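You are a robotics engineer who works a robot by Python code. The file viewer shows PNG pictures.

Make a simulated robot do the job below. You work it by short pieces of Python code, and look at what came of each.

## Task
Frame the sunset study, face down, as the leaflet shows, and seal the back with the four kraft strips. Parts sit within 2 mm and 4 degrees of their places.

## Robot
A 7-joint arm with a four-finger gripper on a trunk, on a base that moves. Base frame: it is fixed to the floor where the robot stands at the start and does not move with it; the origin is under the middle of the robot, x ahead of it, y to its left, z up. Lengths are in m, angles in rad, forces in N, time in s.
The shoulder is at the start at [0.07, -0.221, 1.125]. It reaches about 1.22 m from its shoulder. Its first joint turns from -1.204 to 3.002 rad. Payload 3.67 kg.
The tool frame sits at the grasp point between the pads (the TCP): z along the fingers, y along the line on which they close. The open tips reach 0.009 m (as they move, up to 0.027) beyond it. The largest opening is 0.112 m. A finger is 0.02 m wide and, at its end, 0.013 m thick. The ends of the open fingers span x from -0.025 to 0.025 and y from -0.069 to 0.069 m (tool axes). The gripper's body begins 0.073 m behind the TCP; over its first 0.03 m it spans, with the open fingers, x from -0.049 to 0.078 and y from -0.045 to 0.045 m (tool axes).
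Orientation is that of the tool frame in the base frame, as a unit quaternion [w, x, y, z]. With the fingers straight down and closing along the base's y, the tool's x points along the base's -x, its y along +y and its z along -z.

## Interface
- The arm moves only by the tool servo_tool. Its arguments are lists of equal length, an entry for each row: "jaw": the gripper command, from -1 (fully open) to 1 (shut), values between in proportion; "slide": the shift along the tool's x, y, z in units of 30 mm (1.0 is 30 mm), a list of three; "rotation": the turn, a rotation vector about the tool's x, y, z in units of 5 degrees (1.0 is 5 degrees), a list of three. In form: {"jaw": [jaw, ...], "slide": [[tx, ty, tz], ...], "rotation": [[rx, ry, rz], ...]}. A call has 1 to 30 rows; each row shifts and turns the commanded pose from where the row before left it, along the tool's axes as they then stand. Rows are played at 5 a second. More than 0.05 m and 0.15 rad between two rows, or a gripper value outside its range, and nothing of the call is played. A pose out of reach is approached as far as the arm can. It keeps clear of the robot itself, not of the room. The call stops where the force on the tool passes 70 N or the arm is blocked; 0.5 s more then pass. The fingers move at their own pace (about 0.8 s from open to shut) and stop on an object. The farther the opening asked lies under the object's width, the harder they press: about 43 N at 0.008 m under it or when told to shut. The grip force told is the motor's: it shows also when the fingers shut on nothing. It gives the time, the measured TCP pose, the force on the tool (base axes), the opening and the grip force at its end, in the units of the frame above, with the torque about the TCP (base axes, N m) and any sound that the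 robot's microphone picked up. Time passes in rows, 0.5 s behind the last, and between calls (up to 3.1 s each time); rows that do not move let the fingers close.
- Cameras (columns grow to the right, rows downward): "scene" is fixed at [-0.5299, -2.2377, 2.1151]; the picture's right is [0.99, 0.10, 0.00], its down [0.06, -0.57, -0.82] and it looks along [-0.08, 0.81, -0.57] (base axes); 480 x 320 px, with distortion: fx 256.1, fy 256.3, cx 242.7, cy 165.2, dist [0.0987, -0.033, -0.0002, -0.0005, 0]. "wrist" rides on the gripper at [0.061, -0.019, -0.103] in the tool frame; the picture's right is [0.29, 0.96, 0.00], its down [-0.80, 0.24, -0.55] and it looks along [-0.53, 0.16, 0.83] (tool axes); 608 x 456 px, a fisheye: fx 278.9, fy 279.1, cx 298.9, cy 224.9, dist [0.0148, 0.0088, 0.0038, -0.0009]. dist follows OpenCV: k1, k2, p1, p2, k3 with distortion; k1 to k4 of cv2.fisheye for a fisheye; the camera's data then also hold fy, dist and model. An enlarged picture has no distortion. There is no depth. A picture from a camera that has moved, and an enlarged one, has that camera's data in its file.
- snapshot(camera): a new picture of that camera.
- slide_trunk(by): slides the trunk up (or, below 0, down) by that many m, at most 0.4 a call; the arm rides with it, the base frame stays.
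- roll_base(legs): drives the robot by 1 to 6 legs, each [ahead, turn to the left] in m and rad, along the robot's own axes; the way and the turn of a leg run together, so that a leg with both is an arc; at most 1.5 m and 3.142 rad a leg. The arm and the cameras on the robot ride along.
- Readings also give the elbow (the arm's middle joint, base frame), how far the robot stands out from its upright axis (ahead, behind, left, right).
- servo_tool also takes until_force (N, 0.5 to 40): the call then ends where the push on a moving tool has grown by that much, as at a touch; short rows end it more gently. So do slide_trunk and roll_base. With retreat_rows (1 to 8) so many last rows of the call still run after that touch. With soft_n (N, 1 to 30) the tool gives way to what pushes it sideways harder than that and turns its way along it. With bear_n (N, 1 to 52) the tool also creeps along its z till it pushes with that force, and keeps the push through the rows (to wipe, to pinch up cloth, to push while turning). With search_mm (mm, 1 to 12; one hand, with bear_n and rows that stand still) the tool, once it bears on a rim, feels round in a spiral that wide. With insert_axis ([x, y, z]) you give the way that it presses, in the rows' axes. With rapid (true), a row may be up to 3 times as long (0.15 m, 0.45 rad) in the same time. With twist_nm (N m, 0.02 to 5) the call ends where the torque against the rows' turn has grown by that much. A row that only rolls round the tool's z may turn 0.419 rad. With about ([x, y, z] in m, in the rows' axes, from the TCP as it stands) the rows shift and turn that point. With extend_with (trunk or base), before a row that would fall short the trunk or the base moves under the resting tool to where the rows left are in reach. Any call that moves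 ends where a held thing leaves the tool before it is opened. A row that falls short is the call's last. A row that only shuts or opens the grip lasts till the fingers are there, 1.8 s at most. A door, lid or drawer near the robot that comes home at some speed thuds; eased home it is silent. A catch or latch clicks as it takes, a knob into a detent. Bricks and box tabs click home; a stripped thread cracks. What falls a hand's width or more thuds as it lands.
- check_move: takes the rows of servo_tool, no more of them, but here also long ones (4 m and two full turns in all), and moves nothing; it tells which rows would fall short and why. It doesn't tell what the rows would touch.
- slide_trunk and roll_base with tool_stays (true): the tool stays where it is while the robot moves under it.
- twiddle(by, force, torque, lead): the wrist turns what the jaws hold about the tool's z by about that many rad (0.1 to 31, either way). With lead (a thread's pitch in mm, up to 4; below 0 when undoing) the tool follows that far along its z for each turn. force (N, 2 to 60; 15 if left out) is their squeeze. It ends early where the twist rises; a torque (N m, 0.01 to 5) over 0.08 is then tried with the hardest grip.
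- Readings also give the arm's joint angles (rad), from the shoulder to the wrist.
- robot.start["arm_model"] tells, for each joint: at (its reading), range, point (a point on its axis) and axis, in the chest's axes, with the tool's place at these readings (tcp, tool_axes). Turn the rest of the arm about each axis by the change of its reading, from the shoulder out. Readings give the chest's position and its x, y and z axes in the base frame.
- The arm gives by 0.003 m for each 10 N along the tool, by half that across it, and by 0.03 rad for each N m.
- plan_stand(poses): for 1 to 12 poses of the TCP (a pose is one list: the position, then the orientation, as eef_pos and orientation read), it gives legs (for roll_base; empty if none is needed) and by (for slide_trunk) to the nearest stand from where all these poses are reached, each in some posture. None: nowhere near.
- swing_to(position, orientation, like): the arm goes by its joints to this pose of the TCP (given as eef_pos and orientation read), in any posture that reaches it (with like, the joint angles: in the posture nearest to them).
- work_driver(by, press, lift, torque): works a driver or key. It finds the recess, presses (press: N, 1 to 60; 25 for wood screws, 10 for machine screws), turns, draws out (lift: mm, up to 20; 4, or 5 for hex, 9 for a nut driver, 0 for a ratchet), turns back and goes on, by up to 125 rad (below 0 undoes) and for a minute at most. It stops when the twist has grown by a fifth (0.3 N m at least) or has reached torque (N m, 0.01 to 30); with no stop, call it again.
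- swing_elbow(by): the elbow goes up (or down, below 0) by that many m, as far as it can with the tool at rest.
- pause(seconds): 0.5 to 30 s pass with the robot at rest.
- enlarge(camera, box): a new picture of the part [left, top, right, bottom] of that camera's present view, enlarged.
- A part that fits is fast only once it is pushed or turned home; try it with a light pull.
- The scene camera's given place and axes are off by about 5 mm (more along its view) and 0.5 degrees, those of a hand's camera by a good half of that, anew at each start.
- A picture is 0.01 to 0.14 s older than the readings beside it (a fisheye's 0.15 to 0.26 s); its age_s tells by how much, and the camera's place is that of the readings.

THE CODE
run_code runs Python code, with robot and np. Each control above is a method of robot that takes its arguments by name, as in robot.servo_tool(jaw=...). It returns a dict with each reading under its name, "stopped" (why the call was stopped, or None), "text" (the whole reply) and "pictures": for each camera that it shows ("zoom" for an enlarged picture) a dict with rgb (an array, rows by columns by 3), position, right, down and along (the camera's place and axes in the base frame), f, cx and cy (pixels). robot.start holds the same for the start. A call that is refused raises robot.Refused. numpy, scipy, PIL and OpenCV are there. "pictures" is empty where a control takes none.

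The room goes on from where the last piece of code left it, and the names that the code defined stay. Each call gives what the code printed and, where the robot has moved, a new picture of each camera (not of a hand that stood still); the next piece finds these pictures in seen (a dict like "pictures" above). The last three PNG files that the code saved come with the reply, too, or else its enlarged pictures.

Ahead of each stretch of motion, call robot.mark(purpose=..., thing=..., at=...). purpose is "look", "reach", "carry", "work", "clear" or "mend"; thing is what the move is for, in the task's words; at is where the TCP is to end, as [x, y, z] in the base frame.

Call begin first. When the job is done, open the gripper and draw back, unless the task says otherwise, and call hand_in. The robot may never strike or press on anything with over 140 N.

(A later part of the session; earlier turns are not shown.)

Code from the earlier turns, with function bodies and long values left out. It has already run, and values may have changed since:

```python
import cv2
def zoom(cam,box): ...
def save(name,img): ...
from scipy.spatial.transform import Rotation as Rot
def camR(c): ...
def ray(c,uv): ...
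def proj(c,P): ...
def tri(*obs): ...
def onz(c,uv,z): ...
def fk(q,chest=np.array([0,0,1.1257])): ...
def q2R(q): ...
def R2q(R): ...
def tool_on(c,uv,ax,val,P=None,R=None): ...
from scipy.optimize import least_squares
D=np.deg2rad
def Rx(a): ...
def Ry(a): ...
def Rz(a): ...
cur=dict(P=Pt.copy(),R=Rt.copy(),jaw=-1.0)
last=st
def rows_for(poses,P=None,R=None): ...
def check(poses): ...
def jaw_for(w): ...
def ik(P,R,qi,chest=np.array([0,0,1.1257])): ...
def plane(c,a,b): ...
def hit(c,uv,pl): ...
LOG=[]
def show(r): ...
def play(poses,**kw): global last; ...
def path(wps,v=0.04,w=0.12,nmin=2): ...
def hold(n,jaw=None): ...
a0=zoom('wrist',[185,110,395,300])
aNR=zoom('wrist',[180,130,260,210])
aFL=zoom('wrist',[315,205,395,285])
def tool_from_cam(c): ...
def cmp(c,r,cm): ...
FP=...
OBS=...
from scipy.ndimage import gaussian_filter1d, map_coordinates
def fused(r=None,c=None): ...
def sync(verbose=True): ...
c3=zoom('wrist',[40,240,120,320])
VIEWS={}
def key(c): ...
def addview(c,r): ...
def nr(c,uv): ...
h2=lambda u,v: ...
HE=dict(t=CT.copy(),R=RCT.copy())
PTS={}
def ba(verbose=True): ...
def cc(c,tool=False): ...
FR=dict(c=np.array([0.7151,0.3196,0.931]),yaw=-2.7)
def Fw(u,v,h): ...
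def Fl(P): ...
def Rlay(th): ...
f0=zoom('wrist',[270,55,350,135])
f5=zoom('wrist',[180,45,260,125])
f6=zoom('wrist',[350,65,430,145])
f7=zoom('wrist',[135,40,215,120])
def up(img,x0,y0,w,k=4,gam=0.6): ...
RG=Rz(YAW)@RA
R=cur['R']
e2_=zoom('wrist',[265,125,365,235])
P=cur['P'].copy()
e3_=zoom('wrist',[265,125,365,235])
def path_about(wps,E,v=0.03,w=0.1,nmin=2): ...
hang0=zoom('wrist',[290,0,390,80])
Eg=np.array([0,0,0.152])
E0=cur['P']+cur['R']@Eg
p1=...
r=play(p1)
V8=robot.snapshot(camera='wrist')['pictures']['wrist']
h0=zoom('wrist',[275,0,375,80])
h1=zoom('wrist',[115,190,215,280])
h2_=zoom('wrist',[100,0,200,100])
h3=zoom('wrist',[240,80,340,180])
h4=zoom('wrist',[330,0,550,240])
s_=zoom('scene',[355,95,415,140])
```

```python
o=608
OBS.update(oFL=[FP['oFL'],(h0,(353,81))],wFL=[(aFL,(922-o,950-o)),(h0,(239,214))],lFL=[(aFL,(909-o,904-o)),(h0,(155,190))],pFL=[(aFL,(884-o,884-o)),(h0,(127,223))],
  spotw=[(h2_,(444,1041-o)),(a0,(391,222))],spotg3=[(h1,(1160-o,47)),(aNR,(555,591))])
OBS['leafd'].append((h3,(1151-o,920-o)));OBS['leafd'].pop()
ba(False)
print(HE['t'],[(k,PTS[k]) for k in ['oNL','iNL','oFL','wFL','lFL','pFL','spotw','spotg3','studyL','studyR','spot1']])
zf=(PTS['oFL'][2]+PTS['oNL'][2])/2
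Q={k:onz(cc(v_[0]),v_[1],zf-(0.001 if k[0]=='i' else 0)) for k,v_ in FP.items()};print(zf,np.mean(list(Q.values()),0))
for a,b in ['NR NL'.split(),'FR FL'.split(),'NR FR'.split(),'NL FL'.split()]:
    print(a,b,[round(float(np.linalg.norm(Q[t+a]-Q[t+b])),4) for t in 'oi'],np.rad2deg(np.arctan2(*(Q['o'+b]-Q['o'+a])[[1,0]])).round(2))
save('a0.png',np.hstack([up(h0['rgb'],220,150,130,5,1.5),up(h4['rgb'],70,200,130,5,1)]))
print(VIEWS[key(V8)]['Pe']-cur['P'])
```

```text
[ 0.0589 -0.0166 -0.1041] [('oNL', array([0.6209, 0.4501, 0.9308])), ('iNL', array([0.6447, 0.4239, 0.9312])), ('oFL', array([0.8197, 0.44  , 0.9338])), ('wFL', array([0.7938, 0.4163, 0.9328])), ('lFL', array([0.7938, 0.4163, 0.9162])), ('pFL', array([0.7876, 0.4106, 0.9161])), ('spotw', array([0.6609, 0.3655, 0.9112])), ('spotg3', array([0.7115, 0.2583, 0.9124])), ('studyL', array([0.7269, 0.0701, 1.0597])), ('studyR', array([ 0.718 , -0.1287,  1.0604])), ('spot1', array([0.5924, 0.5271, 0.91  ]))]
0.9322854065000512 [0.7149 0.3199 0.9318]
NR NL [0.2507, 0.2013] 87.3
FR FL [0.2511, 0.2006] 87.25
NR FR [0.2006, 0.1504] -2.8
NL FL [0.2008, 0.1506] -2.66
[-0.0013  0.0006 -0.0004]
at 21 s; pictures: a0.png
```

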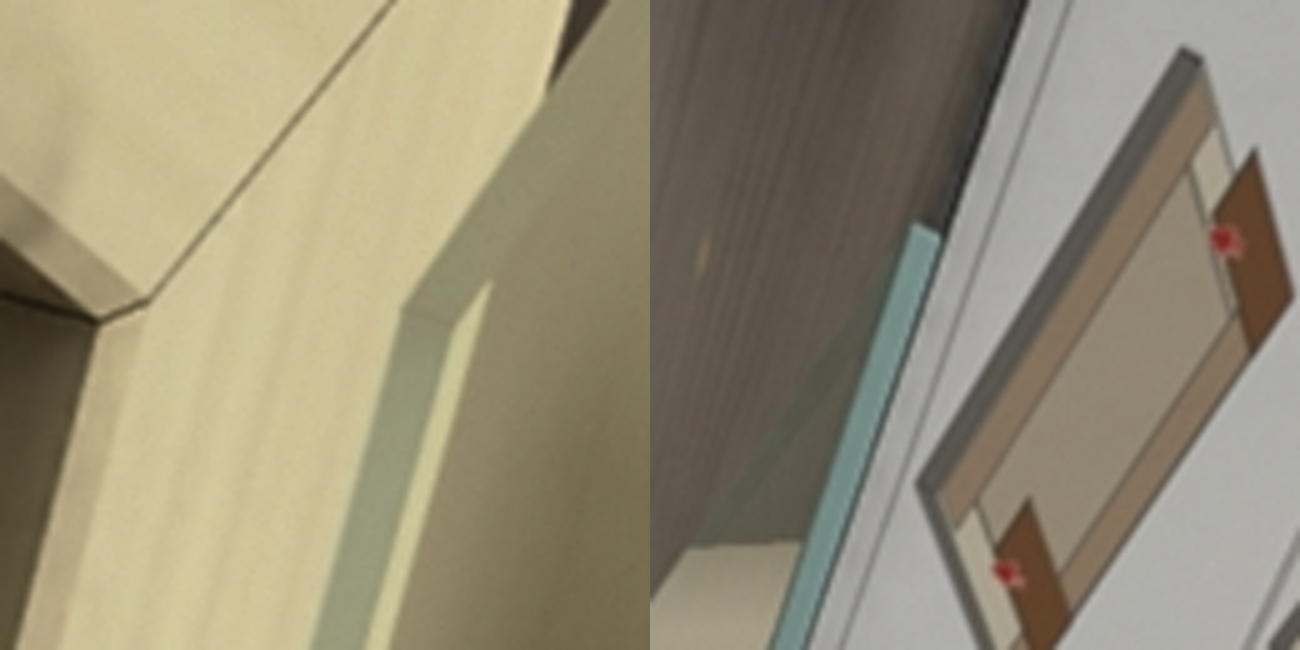

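```python
o=608
Z3=np.zeros(3);I3=np.eye(3)
def tl(c,uv,ax,val): return tool_on(cc(c,True),uv,ax,val,Z3,I3)
zf=0.9333
Q={k:onz(cc(v_[0]),v_[1],zf-(0.001 if k[0]=='i' else 0)) for k,v_ in FP.items()}
FR.update(c=np.r_[np.mean(list(Q.values()),0)[:2],zf],yaw=-2.72);print(FR)
for k in Q: print(k,Fl(Q[k]))
for k in ['oFL','wFL','lFL','pFL']: print(k,Fl(PTS[k]))
def frame_segs(depth=0.0175):
    S_={}
    for n,(a,b,h) in dict(out=(0.1,0.125,-0.0003),wall=(0.075,0.1,-0.001),ledge=(0.075,0.1,-depth),lip=(0.069,0.094,-depth),bot=(0.1,0.125,-0.0215)).items():
        S_[n+'F']=([a,-b,h],[a,b,h]);S_[n+'N']=([-a,-b,h],[-a,b,h]);S_[n+'L']=([-a,b,h],[a,b,h]);S_[n+'R']=([-a,-b,h],[a,-b,h])
    return {k:np.array(v) for k,v in S_.items()}
def draw(c,segs,col=(255,0,0),img=None,k=1):
    im=cv2.resize(c['rgb'],None,fx=k,fy=k,interpolation=cv2.INTER_CUBIC) if img is None else img
    cam=cc(c)
    for A,B in segs:
        Pp=A+np.linspace(0,1,120)[:,None]*(B-A)
        ok=((Pp-cam['position'])@cam['along'])>0.02
        for u,v in (proj(cam,Pp[ok])+0.5)*k-0.5:
            if 0<=u<im.shape[1] and 0<=v<im.shape[0]: cv2.circle(im,(int(round(u*8)),int(round(v*8))),8,col,-1,cv2.LINE_AA,3)
    return im
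fs=[(Fw(*a),Fw(*b)) for a,b in frame_segs().values()]
save('a0.png',np.vstack([np.hstack([draw(h0,fs),draw(h1,fs)]),np.hstack([draw(h2_,fs),draw(a0,fs)])]))
v=VIEWS[key(V8)]
gNL=tl(h4,(70+(914-650)/5-0.4,200+222/5-0.4),2,0.004);gFL=tl(h0,(220+402/5-0.4,150+309/5-0.4),2,0.152);gF2=tl(h3,(920-o,958-o),2,0.152);gN2=tl(h0,(333,606),2,0.004)
print('hang FL',tl(hang0,(217,223),2,0.152))
for n,g in dict(NL=gNL,N2=gN2,FL=gFL,F2=gF2).items(): print(n,g,Fl(v['Pe']+v['Re']@g))
```

```text
{'c': array([0.7143, 0.3199, 0.9333]), 'yaw': -2.72}
oNR [-0.1001 -0.1249  0.    ]
oNL [-0.1002  0.125   0.    ]
oFR [ 0.0999 -0.1252  0.    ]
oFL [0.1    0.1252 0.    ]
iNR [-0.0749 -0.1003 -0.001 ]
iNL [-0.0749  0.1004 -0.001 ]
iFR [ 0.0751 -0.1001 -0.001 ]
iFL [ 0.0752  0.1    -0.001 ]
oFL [0.0996 0.1249 0.0005]
wFL [ 0.0748  0.1    -0.0005]
lFL [ 0.0748  0.1001 -0.0171]
pFL [ 0.0689  0.094  -0.0172]
hang FL [ 0.1007 -0.0026  0.152 ]
NL [ 0.1003 -0.0008  0.004 ] [-0.063   0.1005  0.0924]
N2 [ 0.0563 -0.0009  0.004 ] [-0.0631  0.0565  0.0925]
FL [ 0.1006 -0.0034  0.152 ] [0.0637 0.1004 0.0159]
F2 [-0.0076 -0.0033  0.152 ] [ 0.0636 -0.0078  0.0161]
at 21 s; pictures: a0.png
```

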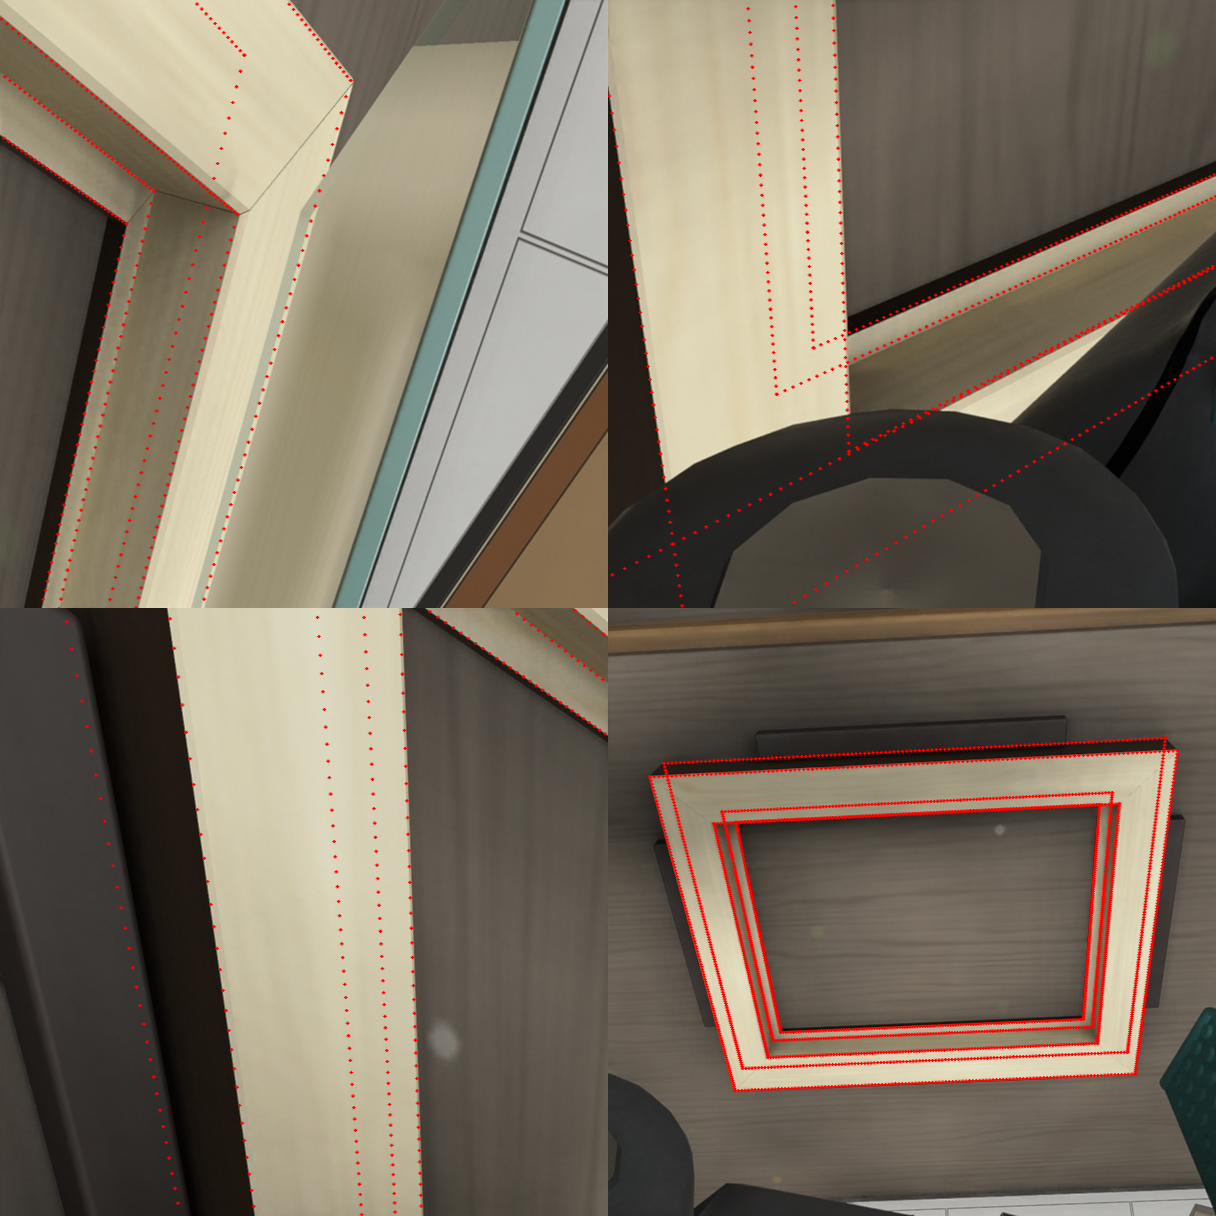

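```python
def snap():
    c=robot.snapshot(camera='wrist')['pictures']['wrist']
    if key(c) not in VIEWS: addview(c,last)
    v=VIEWS[key(c)];print('  fused-cmd mm',((v['P']-cur['P'])*1e3).round(1),'deg',np.rad2deg(Rot.from_matrix(v['R']@cur['R'].T).as_rotvec()).round(2));return c
def resync(c):
    v=VIEWS[key(c)];cur.update(P=v['Pe'].copy(),R=v['Re'].copy())
resync(V8)
Eg=np.array([0.0016,-0.0034,0.152])
print(Fl(cur['P']+cur['R']@Eg))
Rl=Rlay(30)
p=path_about([(Fw(0.068,0,0.004),Rl,1),(Fw(0.071,0,-0.0135),Rl,1)],Eg,v=0.0045)
r=play(p,until_force=3)
V9=snap()
i0=zoom('wrist',[275,0,375,80]);i1=zoom('wrist',[240,80,340,180]);i2=zoom('wrist',[130,0,330,100]);i3=zoom('wrist',[130,170,250,280])
save('a0.png',np.vstack([np.hstack([draw(i0,fs),draw(i1,fs)]),np.hstack([draw(i2,fs),draw(i3,fs)])]))
```

```text
[0.0635 0.0014 0.016 ]
t 23.2 pos [0.6553, 0.32, 0.999] err mm [-0.1 -1.1  0.3] rot err deg [-0.15 -0.09  0.39] F [-0.1, 0.3, -1.8] T [0.02, 0.11, -0.03] open 0.002 grip 38.9 stopped None
   q [2.225, -0.279, 1.056, 1.806, 1.115, 1.33, 0.695] elbow [0.4688, -0.049, 1.4085] chest [-0.0001, 0.0003, 1.1246]
    {"joints allow a turn about the tool's z of": [3.665, -0.349]}
  fused-cmd mm [ 0.1 -0.6  0.2] deg [-0.01 -0.08  0.32]
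at 23 s; pictures: scene, wrist, a0.png
```

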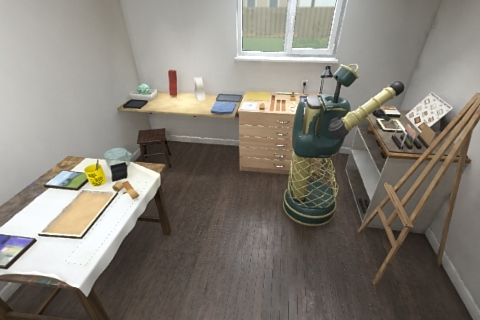

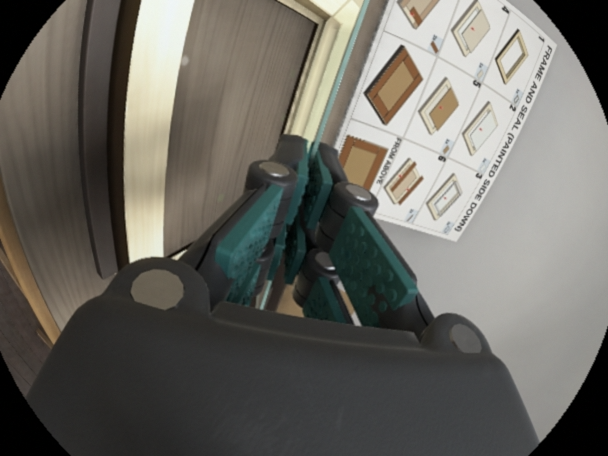

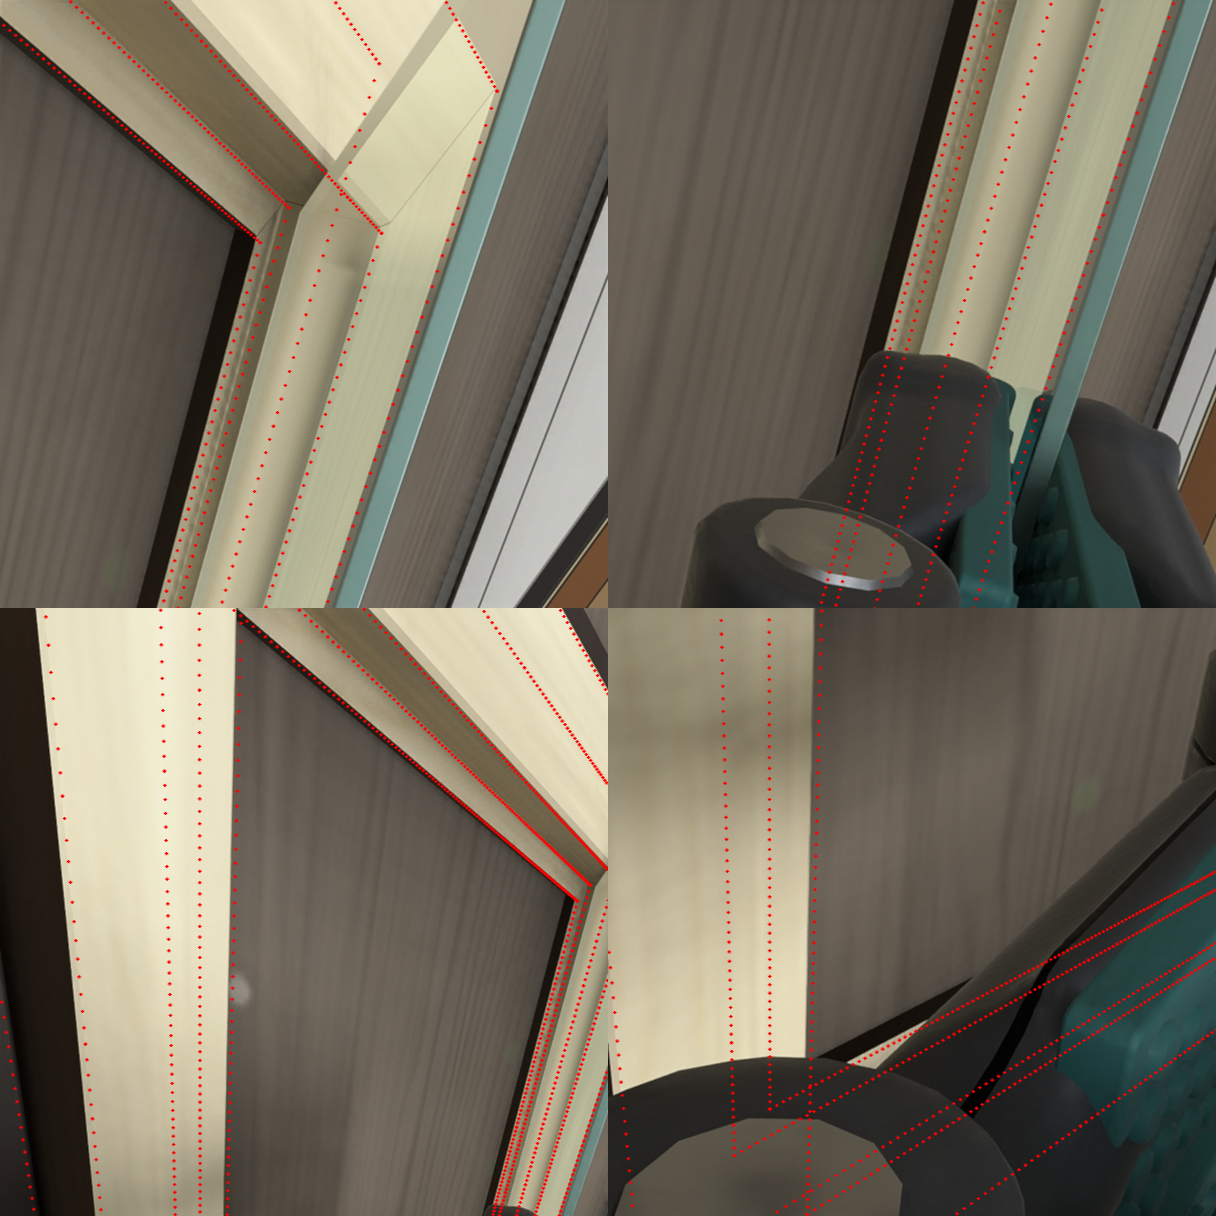

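```python
def edge_pts(c,cam,A,B,R=7,step=14,thr=5,sign=0,mask=None,chan=None):
    """image points of the strongest edge near the projected segment"""
    img=c['rgb'].astype(float); g=img.mean(2) if chan is None else img@np.array(chan,float)
    t=np.linspace(0.01,0.99,1500);Pp=A+t[:,None]*(B-A)
    ok=((Pp-cam['position'])@cam['along'])>0.02
    if ok.sum()<2: return []
    uv=proj(cam,Pp[ok]);H,W=g.shape
    uv=uv[(uv[:,0]>R+4)&(uv[:,0]<W-R-5)&(uv[:,1]>R+4)&(uv[:,1]<H-R-5)]
    if len(uv)<2: return []
    L=np.linalg.norm(uv[-1]-uv[0])
    if L<step: return []
    d=(uv[-1]-uv[0])/L;n=np.array([-d[1],d[0]]);out=[]
    s=np.arange(-R-3,R+3.01,0.25);al=np.arange(-5,6,1.0)
    for x in np.arange(step/2,L,step):
        p=uv[0]+d*x
        if mask is not None and not mask[int(p[1]),int(p[0])]: continue
        G=p+s[:,None,None]*n+al[None,:,None]*d
        pr=map_coordinates(g,[G[...,1],G[...,0]],order=1,mode='nearest').mean(1)
        dg=gaussian_filter1d(pr,3.5,order=1)*4
        m=np.abs(dg) if sign==0 else sign*dg
        m[np.abs(s)>R]=0;i=np.argmax(m)
        if m[i]>thr and abs(s[i])<R-0.3: out.append(p+s[i]*n)
    return out
def notgrip(c):
    im=c['rgb'].astype(int);r_,g_,b_=im[...,0],im[...,1],im[...,2]
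    bad=((g_-r_>18)&(r_<110))|((r_-b_<7)&(r_<125)&(r_>32))
    bad=cv2.morphologyEx(bad.astype(np.uint8),cv2.MORPH_OPEN,np.ones((5,5)))
    return cv2.dilate(bad,np.ones((25,25)))==0
def fit_view(imgs,segs,R0=8,verbose=True):
    v=VIEWS[key(imgs[0])]
    for R_ in (R0,3):
        ob=[]
        for c in imgs:
            cam=cc(c);mk=notgrip(c)
            for k,(A,B) in segs.items():
                for p in edge_pts(c,cam,A,B,R_,mask=mk): ob.append((k,nr(c,p),A,B))
        d=np.array([x[1] for x in ob]);A=np.array([x[2] for x in ob]);B=np.array([x[3] for x in ob])
        def f(x):
            P=v['P']+x[:3];R=Rot.from_rotvec(x[3:]).as_matrix()@v['R'];o_=P+R@HE['t']
            n=np.cross(A-o_,B-o_);n/=np.linalg.norm(n,axis=1)[:,None]
            return np.r_[x[:3]/0.0008,x[3:]/D(0.1),((d@(R@HE['R']).T)*n).sum(1)/0.0015]
        s=least_squares(f,np.zeros(6),loss='cauchy',f_scale=1.0 if R_>3 else 2.0,x_scale=1e-3)
        v.update(Pe=v['P']+s.x[:3],Re=Rot.from_rotvec(s.x[3:]).as_matrix()@v['R'])
    if verbose:
        print('  view fit d mm',(s.x[:3]*1e3).round(2),'deg',np.rad2deg(s.x[3:]).round(2))
        nm=np.array([x[0] for x in ob]);print('  ',{k:(int((nm==k).sum()),round(float(np.median(s.fun[6:][nm==k]))*1.5,2)) for k in segs if (nm==k).any()})
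    return v
def FS(names,**kw):
    s=frame_segs(**kw);return {k:(Fw(*s[k][0]),Fw(*s[k][1])) for k in names.split()}
v=fit_view([i0,i1,i2,i3],FS('outN wallN wallL lipL lipF lipR outL'))
for n,g in dict(NL=gNL,N2=gN2,FL=tl(i0,(300,212),2,0.152),F2=tl(i1,(920-608,352),2,0.152),E=Eg).items(): print(n,g,Fl(v['Pe']+v['Re']@g))
```

```text
view fit d mm [ 0.85 -0.2  -0.26] deg [-0.12 -0.29 -0.07]
   {'outN': (42, -0.27), 'wallN': (73, 0.27), 'wallL': (44, -0.28), 'lipL': (54, 0.32), 'lipF': (72, 0.12), 'lipR': (2, -2.94), 'outL': (10, -0.08)}
NL [ 0.1003 -0.0008  0.004 ] [-0.0553  0.098   0.0625]
N2 [ 0.0563 -0.0009  0.004 ] [-0.0552  0.054   0.0626]
FL [ 0.1005 -0.0034  0.152 ] [ 0.0721  0.0985 -0.0128]
F2 [-0.0079 -0.0032  0.152 ] [ 0.0726 -0.0098 -0.0125]
E [ 0.0016 -0.0034  0.152 ] [ 0.0725 -0.0003 -0.0127]
at 23 s; pictures: none, as the robot has not moved
```

```python
def ztip(w): return 0.027-0.054+np.sqrt(0.054**2-(w/2-0.0152)**2)
def pose_pad(u,v_,h,phi,w,s,x0=0.0):
    """pose with the lower pad's point s behind its tip at frame place (u,v,h)"""
    R=Rlay(phi);return (Fw(u,v_,h)-R@np.array([x0,-w/2,ztip(w)-s]),R,jaw_for(w))
def ss(t): return t*t*(3-2*t)
resync(V9)
p=path_about([(Fw(0.0735,0,-0.0178),Rlay(30),1)],Eg,v=0.003)
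def lower_rows(uF,hF,th0,th1,ph0,ph1,w0,w1,s,x0,n=9,L=0.148):
    out=[]
    for i in range(1,n+1):
        t=ss(i/n);th=th0+(th1-th0)*t;ph=ph0+(ph1-ph0)*t;w=w0+(w1-w0)*min(1,i/(n-1))
        out.append(pose_pad(uF-L*np.cos(D(th)),0,hF+L*np.sin(D(th)),ph,w,s,x0))
    return out
Pq,Rq,_=p[-1]
p+=[(Pq,Rq,jaw_for(0.013))]*2
lr=lower_rows(0.0738,-0.0173,28.6,15.5,30,50,0.013,0.03,0.021,0.0016)
print(Fl(Pq),[Fl(a[0]) for a in lr[:2]])
r=play(p+lr)
V10=snap()
j0=zoom('wrist',[200,0,480,170])
s_=zoom('scene',[365,100,415,138]);save('a2.png',cv2.resize(s_['rgb'],None,fx=2,fy=2,interpolation=cv2.INTER_CUBIC));save('a0.png',cv2.resize(j0['rgb'],None,fx=2,fy=2,interpolation=cv2.INTER_CUBIC))
```

```text
[-0.0564 -0.0016  0.0611] [array([-0.0575, -0.0016,  0.0618]), array([-0.0582, -0.0016,  0.0601])]
t 26.7 pos [0.6519, 0.322, 0.9696] err mm [-1.2  0.8 -0.2] rot err deg [ 0.26  0.23 -0.12] F [-2.2, 1.5, 0.3] T [0.03, 0.05, 0.04] open 0.0282 grip 1.1 stopped None
   q [2.119, -0.188, 1.136, 1.731, 1.365, 1.225, 0.457] elbow [0.51, -0.0911, 1.3742] chest [-0.0003, 0.0002, 1.1246]
    {"joints allow a turn about the tool's z of": [2.967, -3.491]}
  fused-cmd mm [-1.1  1.  -0.6] deg [ 0.26  0.26 -0.22]
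at 27 s; pictures: scene, wrist, a2.png, a0.png
```

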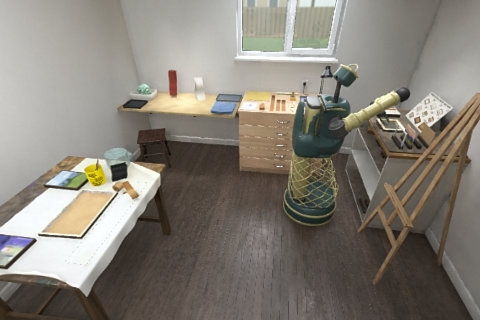

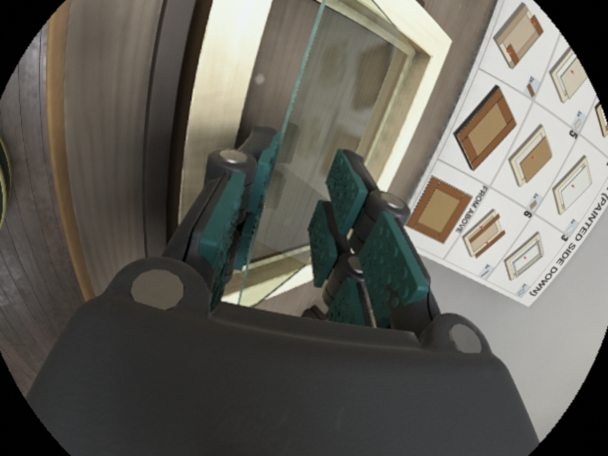

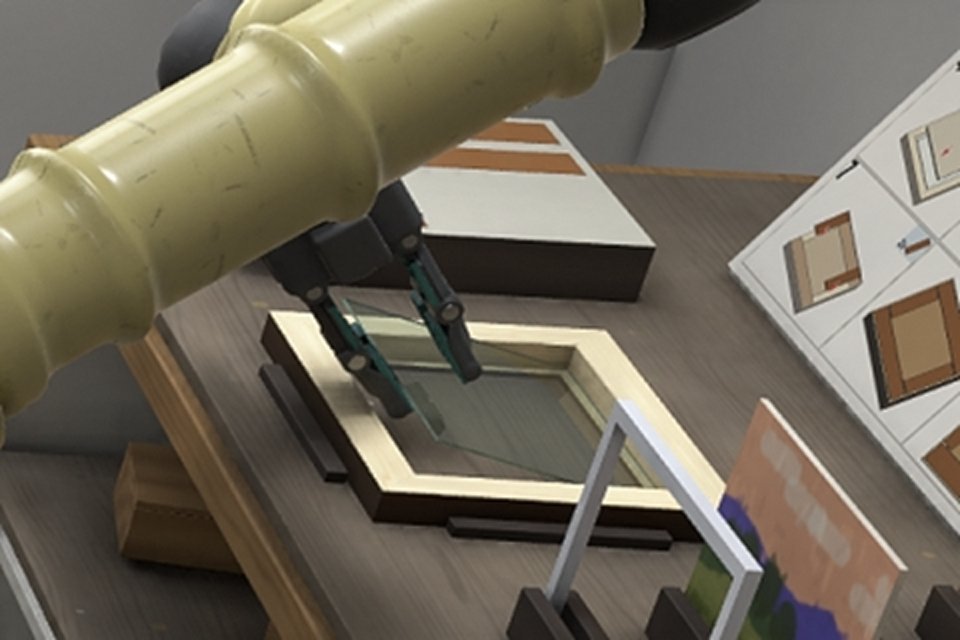

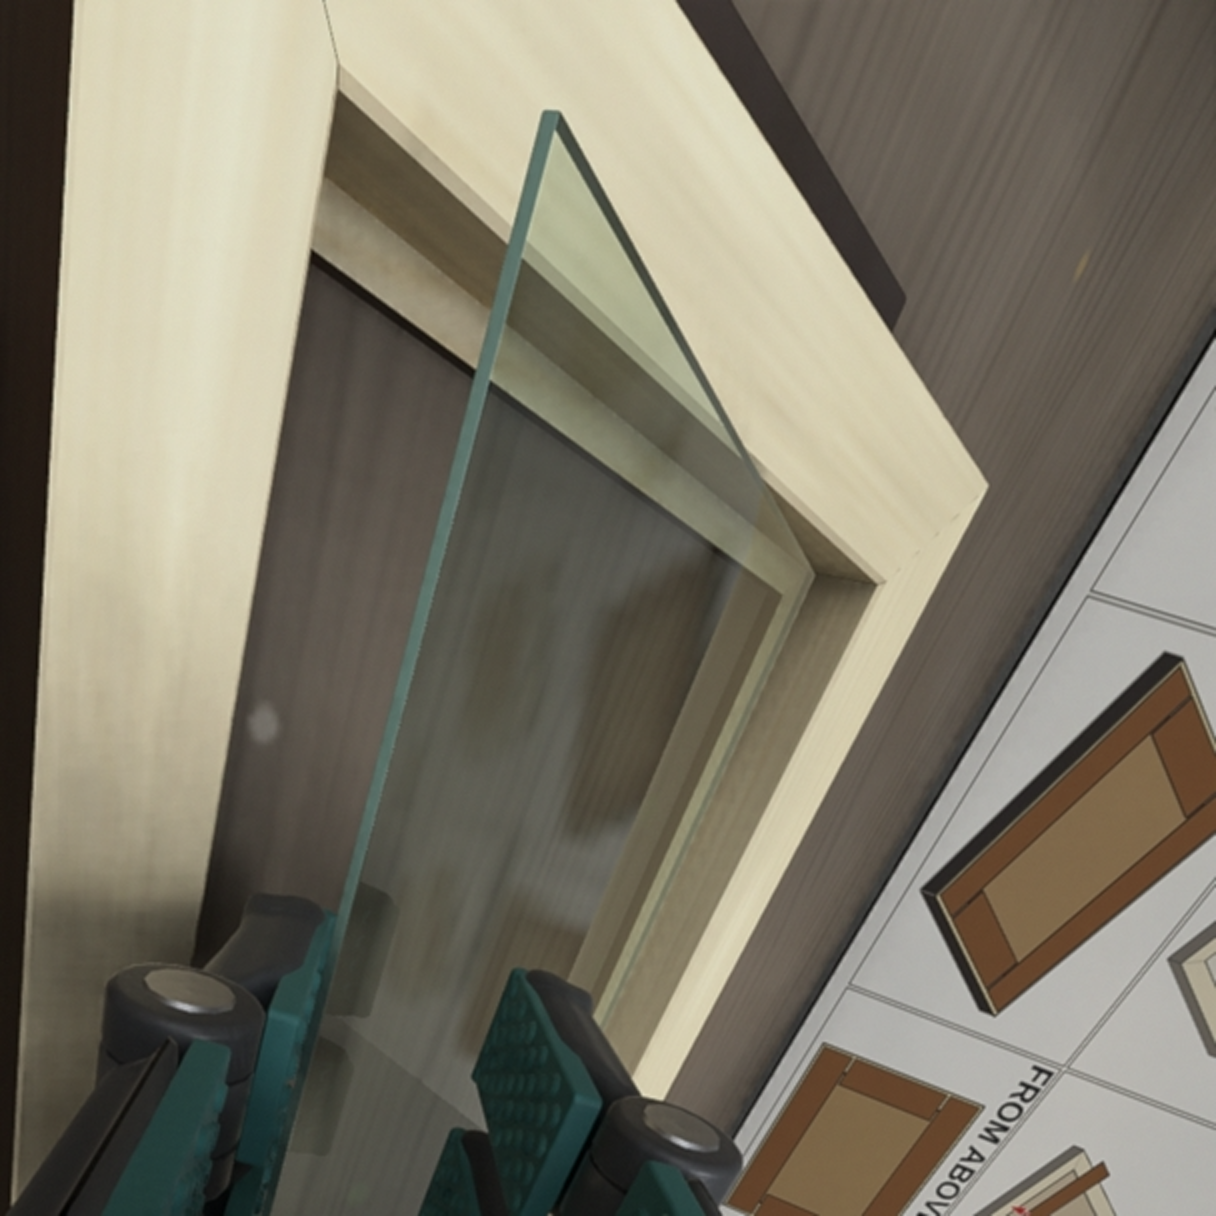

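```python
v=fit_view([j0],FS('outN wallN wallL lipL wallF outF outL'))
g=tl(j0,h2(543,112),1,-0.0141);print('NL',g,Fl(v['Pe']+v['Re']@g))
print('tip',Fl(v['Pe']+v['Re']@np.array([0,-0.0141,0.027])),'FL',Fl(onz(cc(j0),h2(812,572),zf-0.0153)))
```

```text
view fit d mm [ 0.24 -0.03  0.34] deg [-0.22 -0.4   0.04]
   {'outN': (40, -0.13), 'wallN': (31, 0.5), 'wallL': (22, -0.26), 'lipL': (10, 0.38), 'wallF': (18, -0.63), 'outF': (24, 0.31), 'outL': (20, 0.01)}
NL [ 0.119  -0.0141  0.0583] [-0.035   0.1183 -0.0173]
tip [-0.0555 -0.0007  0.0065] FL [ 0.0722  0.0996 -0.0153]
at 27 s; pictures: none, as the robot has not moved
```

```python
resync(V10)
robot.mark(purpose='clear',thing='glass',at=[float(x) for x in pose_pad(-0.081,0,0.012,60,0.03,0)[0]])
def slide_out(w,v0=-0.0007,j=None):
    W=[pose_pad(-0.061,v0,0.0105,53,w,0),pose_pad(-0.072,v0,0.0098,58,w,0),pose_pad(-0.081,v0,0.0115,60,w,0)]
    return path([(a,b,cur['jaw']) for a,b,_ in W],v=0.003,w=0.05)
r=play(slide_out(0.0282))
V11=snap()
j1=zoom('wrist',[220,0,500,170])
s_=zoom('scene',[365,100,415,138]);save('a2.png',cv2.resize(s_['rgb'],None,fx=2,fy=2,interpolation=cv2.INTER_CUBIC));save('a0.png',cv2.resize(j1['rgb'],None,fx=2,fy=2,interpolation=cv2.INTER_CUBIC))
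```

```text
t 28.7 pos [0.6313, 0.3232, 0.9761] err mm [-0.8  0.1  0.9] rot err deg [-0.15  0.08 -0.17] F [-0.7, -0.3, 1.1] T [0.01, 0.01, 0.0] open 0.0282 grip 0.0 stopped None
   q [2.087, -0.148, 1.203, 1.707, 1.522, 1.232, 0.335] elbow [0.5181, -0.111, 1.3639] chest [-0.0003, 0.0002, 1.1246]
    {"joints allow a turn about the tool's z of": [2.618, -3.316]}
  fused-cmd mm [-0.2 -0.3  1.2] deg [-0.04  0.12 -0.16]
at 29 s; pictures: scene, wrist, a2.png, a0.png
```

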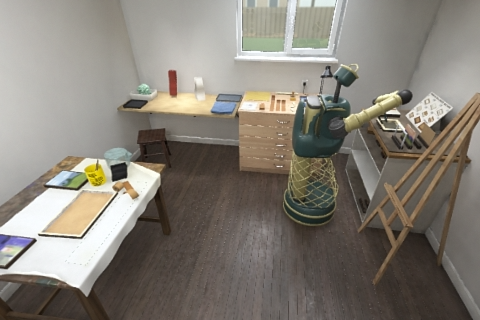

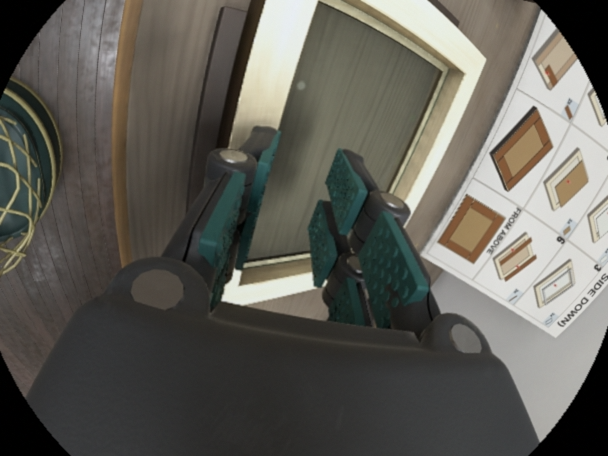

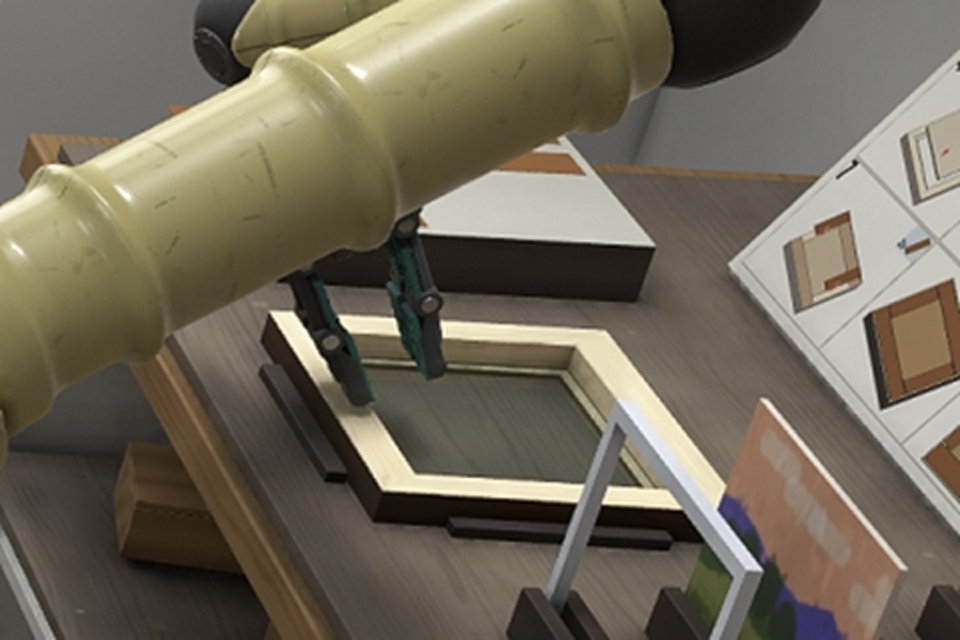

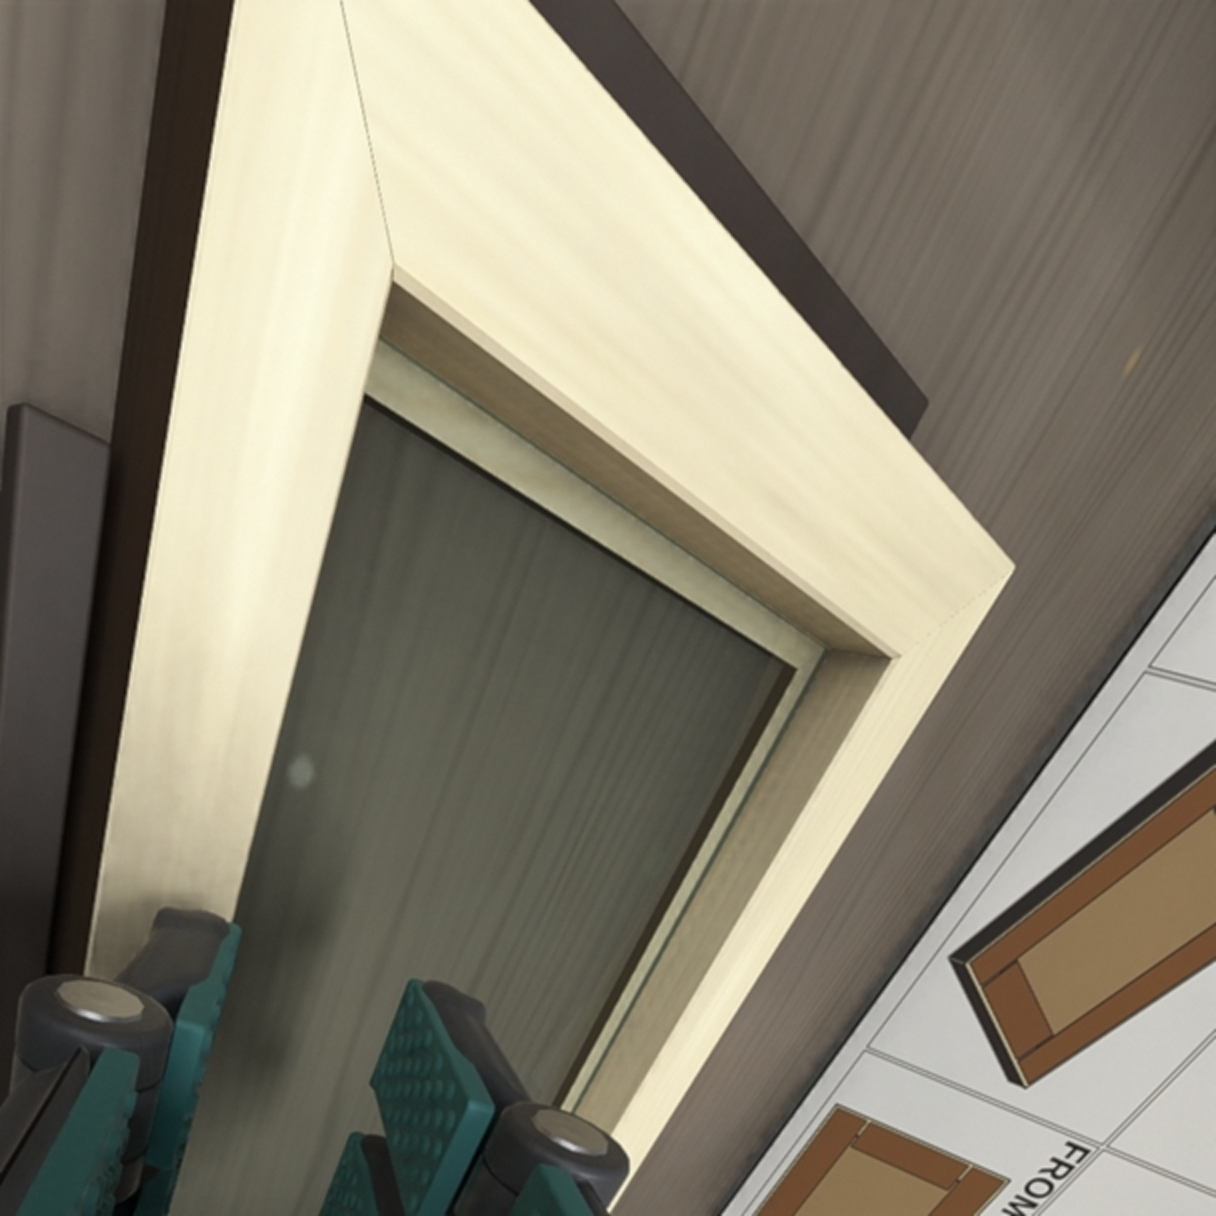

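```python
o=608;zr=PTS['railA'][2]
ey=Rz(-2.6)@np.array([0,1.,0]);ex=Rz(-2.6)@np.array([1.,0,0])
SL=dict(spacer=[onz(cc(f7),(832-o,812-o),zr),onz(cc(f7),(987-o,865-o),zr)],study=[onz(cc(f5),(982-o,186),zr),onz(cc(f5),(1124-o,233),zr)],back=[onz(cc(f6),(203,803-o),zr),onz(cc(f6),(327,850-o),zr)],glass=[onz(cc(f0),(265,136.7),zr),onz(cc(f0),(405.7,190),zr)])
TOP=dict(spacer=[(PTS['spacL1']+PTS['spacL2'])/2,(PTS['spacR1']+PTS['spacR2'])/2],study=[PTS['studyL'],PTS['studyR']],back=[PTS['backL'],PTS['backR']],glass=[np.array([0.8004,0.0787,1.06]),PTS['glassR']])
GR={}
for k in SL:
    m=np.mean(SL[k],0);t=np.mean(TOP[k],0);lean=(t-m)@ex;GR[k]=t-ex*lean
    print(k,'rack width',np.linalg.norm(SL[k][0]-SL[k][1]).round(4),'slot u',(m@ex).round(4),'end v',(m@ey).round(4),'top',t,'lean',lean.round(4),'v',(t@ey).round(4),GR[k])
pl=(PTS['spacR2'],ex);print(hit(cc(c3),(372,868-o),pl),PTS['spacR2'])
```

```text
spacer rack width 0.0281 slot u 0.6486 end v 0.0972 top [ 0.6464 -0.0375  1.0601] lean -0.0012 v -0.0081 [ 0.6476 -0.0375  1.0601]
study rack width 0.0243 slot u 0.7233 end v 0.1093 top [ 0.7225 -0.0293  1.0601] lean -0.0002 v 0.0035 [ 0.7227 -0.0293  1.0601]
back rack width 0.0234 slot u 0.8733 end v 0.1329 top [ 0.8741 -0.0129  1.0601] lean 0.0005 v 0.0268 [ 0.8736 -0.0129  1.0601]
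glass rack width 0.0227 slot u 0.7983 end v 0.121 top [ 0.796  -0.0212  1.0597] lean -0.0021 v 0.015 [ 0.7981 -0.0213  1.0597]
[ 0.6464 -0.1277  1.0516] [ 0.6459 -0.1368  1.0604]
at 29 s; pictures: none, as the robot has not moved
```

```python
resync(V11)
PG=np.r_[GR['spacer'][:2],1.068]
robot.mark(purpose='reach',thing='spacer',at=PG.tolist())
j=jaw_for(0.036)
p=path([([0.632,0.27,1.05],Rlay(72),j),([0.642,0.12,1.118],Rlay(88),j),(PG+[0,0.012,0.042],RG,j),(PG+[0,0,0.015],RG,j)],v=0.035,w=0.1)
p+=[(PG+[0,0,0.007],RG,j),(PG+[0,0,0.002],RG,j),(PG,RG,j)]
r=play(p);V12=snap()
k0=zoom('wrist',[260,0,420,150]);k1=zoom('wrist',[225,170,385,320])
save('a0.png',np.hstack([k0['rgb'],k1['rgb']]))
```

```text
t 32.4 pos [0.6518, -0.0379, 1.0678] err mm [ 4.2 -0.4 -0.2] rot err deg [0.   0.   0.33] F [0.4, -0.1, -0.2] T [-0.02, 0.02, 0.03] open 0.0362 grip 0.0 stopped None
   q [2.049, 0.593, 1.323, 1.929, 1.951, 1.468, -0.267] elbow [0.4749, -0.4865, 1.3222] chest [-0.0002, -0.0003, 1.1252]
    {"joints allow a turn about the tool's z of": [3.84, -2.793]}
  fused-cmd mm [ 3.8  0.2 -0.6] deg [-0.07  0.1   0.33]
at 32 s; pictures: scene, wrist, a0.png
```

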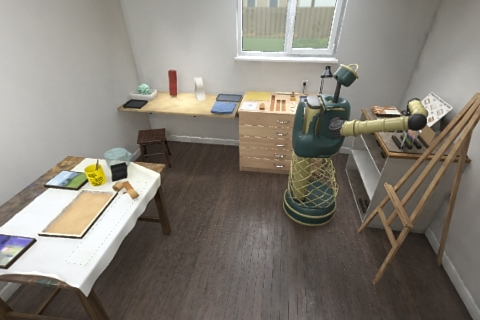

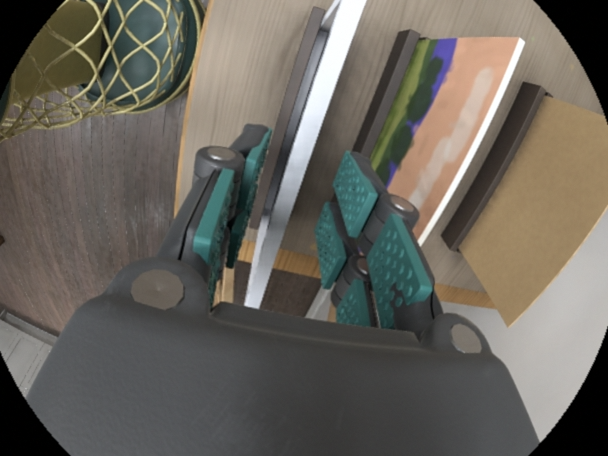

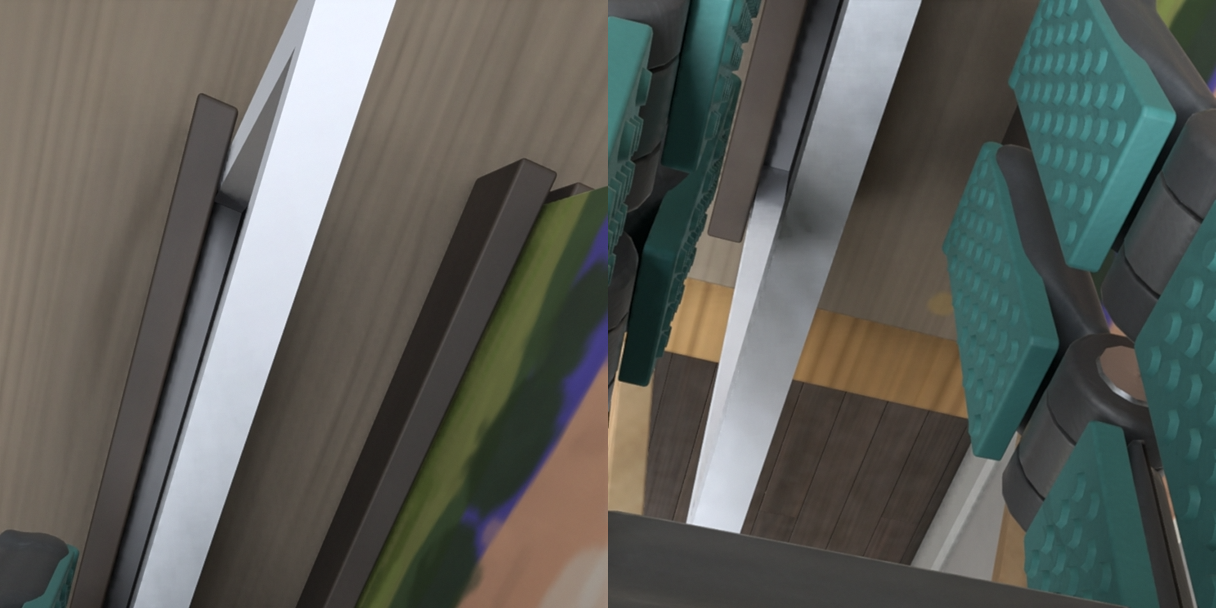

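```python
def H(P,R):
    T=np.eye(4);T[:3,:3]=R;T[:3,3]=P;return T
ts=[l[1]['t'] for l in LOG];print(ts)
vv=lambda c,e='e':H(VIEWS[key(c)]['P'+e],VIEWS[key(c)]['R'+e])
Lc=lambda t:H(LOG[ts.index(t)][0]['P'],LOG[ts.index(t)][0]['R'])
T=Lc(20.9)
for c,t,c2 in [(V8,23.2,V9),(V9,26.7,V10),(V10,28.7,V11),(V11,32.4,V12)]:
    T=T@np.linalg.inv(vv(c))@Lc(t);M=vv(c2,'')
    print(t,'meas-cmd',((M-T)[:3,3]*1e3).round(1),np.rad2deg(Rot.from_matrix(M[:3,:3]@T[:3,:3].T).as_rotvec()).round(2))
CMD=dict(P=T[:3,3].copy(),R=T[:3,:3].copy())
def play(poses,fade=False,**kw):
    global last
    dP=CMD['P']-cur['P'];dR=Rot.from_matrix(CMD['R']@cur['R'].T).as_rotvec();n=len(poses)
    fs_=[(1-min(1,(i+1)/max(1,0.7*n))) if fade else 1 for i in range(n)]
    cp=[(np.array(p)+dP*f,Rot.from_rotvec(dR*f).as_matrix()@R,j) for (p,R,j),f in zip(poses,fs_)]
    for i in range(0,n,30):
        ch=cp[i:i+30];e=poses[i:i+30][-1]
        r=robot.servo_tool(**rows_for(ch,CMD['P'],CMD['R']),**kw); last=r
        cur.update(P=np.array(e[0],float),R=e[1],jaw=e[2]);CMD.update(P=ch[-1][0],R=ch[-1][1])
        LOG.append((dict(cur),r)); show(r)
        if r['stopped']:
            P,R,_=fused();cur.update(P=P,R=R);CMD.update(P=P.copy(),R=R.copy());print(r['text']);break
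    return r
o=608
v=VIEWS[key(V12)];print(v['P'],PG)
for c,uv in [(k0,(315,0)),(k0,(395,0)),(k0,(133,606)),(k0,(190,606)),(k1,(692-o,523)),(k1,(742-o,532))]: print(tl(c,uv,2,v['P'][2]-1.060))
print(onz(cc(k0),(199,93),zr),SL['spacer'][0],onz(cc(k0),(524,158),zr),SL['study'][0])
```

```text
[1.9, 4.8, 6.6, 8.1, 9.4, 11.3, 13.0, 14.4, 16.2, 20.9, 23.2, 26.7, 28.7, 32.4]
23.2 meas-cmd [-1.3 -0.1 -0.2] [-0.07  0.08  0.18]
26.7 meas-cmd [-1.5  0.6 -1.1] [ 0.07  0.05 -0.11]
28.7 meas-cmd [-1.6  0.3  0.3] [-0.19 -0.24 -0.23]
32.4 meas-cmd [0.4 0.7 1. ] [-0.26 -0.14  0.09]
[ 0.6514 -0.0374  1.0674] [ 0.6476 -0.0375  1.068 ]
[ 0.0915 -0.0078  0.0074]
[0.0939 0.0003 0.0074]
[ 0.0239 -0.0083  0.0074]
[0.0264 0.0001 0.0074]
[-0.0785 -0.009   0.0074]
[-0.0783 -0.0005  0.0074]
[0.6376 0.0677 0.9428] [0.6383 0.0683 0.9428] [0.7149 0.0762 0.9428] [0.7154 0.0767 0.9428]
at 32 s; pictures: none, as the robot has not moved
```

```python
resync(V12)
def grip_lift(P,R,w1,thing):
    a=cur['P']
    r=play([((a+P)/2,R,(cur['jaw']+jaw_for(w1))/2),(P,R,jaw_for(w1)),(P,R,1),(P,R,1),(P,R,1)])
    robot.mark(purpose='carry',thing=thing,at=[0.653,0.322,0.97])
    if r['opening']>0.0012 and r['grip_force']>30:
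        r=play([(P+[0,0,z],R,1) for z in [0.002,0.005,0.01,0.015,0.02,0.025,0.03,0.035,0.04]],until_force=8)
    return r
r=grip_lift(PG,RG,0.018,'spacer')
V13=snap()
k2=zoom('wrist',[260,0,420,150]);k3=zoom('wrist',[265,125,365,235])
save('a0.png',np.hstack([k2['rgb'],k3['rgb']]))
```

```text
t 33.9 pos [0.6484, -0.0372, 1.0664] err mm [ 0.8  0.3 -1.6] rot err deg [ 0.08  0.08 -0.15] F [-0.3, 0.0, 0.8] T [0.01, 0.01, 0.05] open 0.0076 grip 42.5 stopped None
   q [2.053, 0.597, 1.321, 1.937, 1.953, 1.464, -0.251] elbow [0.4732, -0.4832, 1.326] chest [-0.0002, -0.0002, 1.1252]
    {'mean force': [0.1, 0.42, 0.44], "joints allow a turn about the tool's z of": [3.84, -2.793]}
t 36.1 pos [0.6469, -0.0362, 1.1063] err mm [-0.7  1.3 -1.7] rot err deg [ 0.    0.16 -0.15] F [0.0, 0.7, 0.2] T [-0.02, 0.02, -0.01] open 0.0076 grip 43.0 stopped None
   q [2.082, 0.593, 1.358, 1.908, 1.995, 1.517, -0.265] elbow [0.4672, -0.4824, 1.3407] chest [0.0011, -0.0007, 1.1258]
    {"joints allow a turn about the tool's z of": [3.84, -2.793]}
  fused-cmd mm [-0.3  1.1 -1.5] deg [-0.03  0.16 -0.25]
at 36 s; pictures: scene, wrist, a0.png
```

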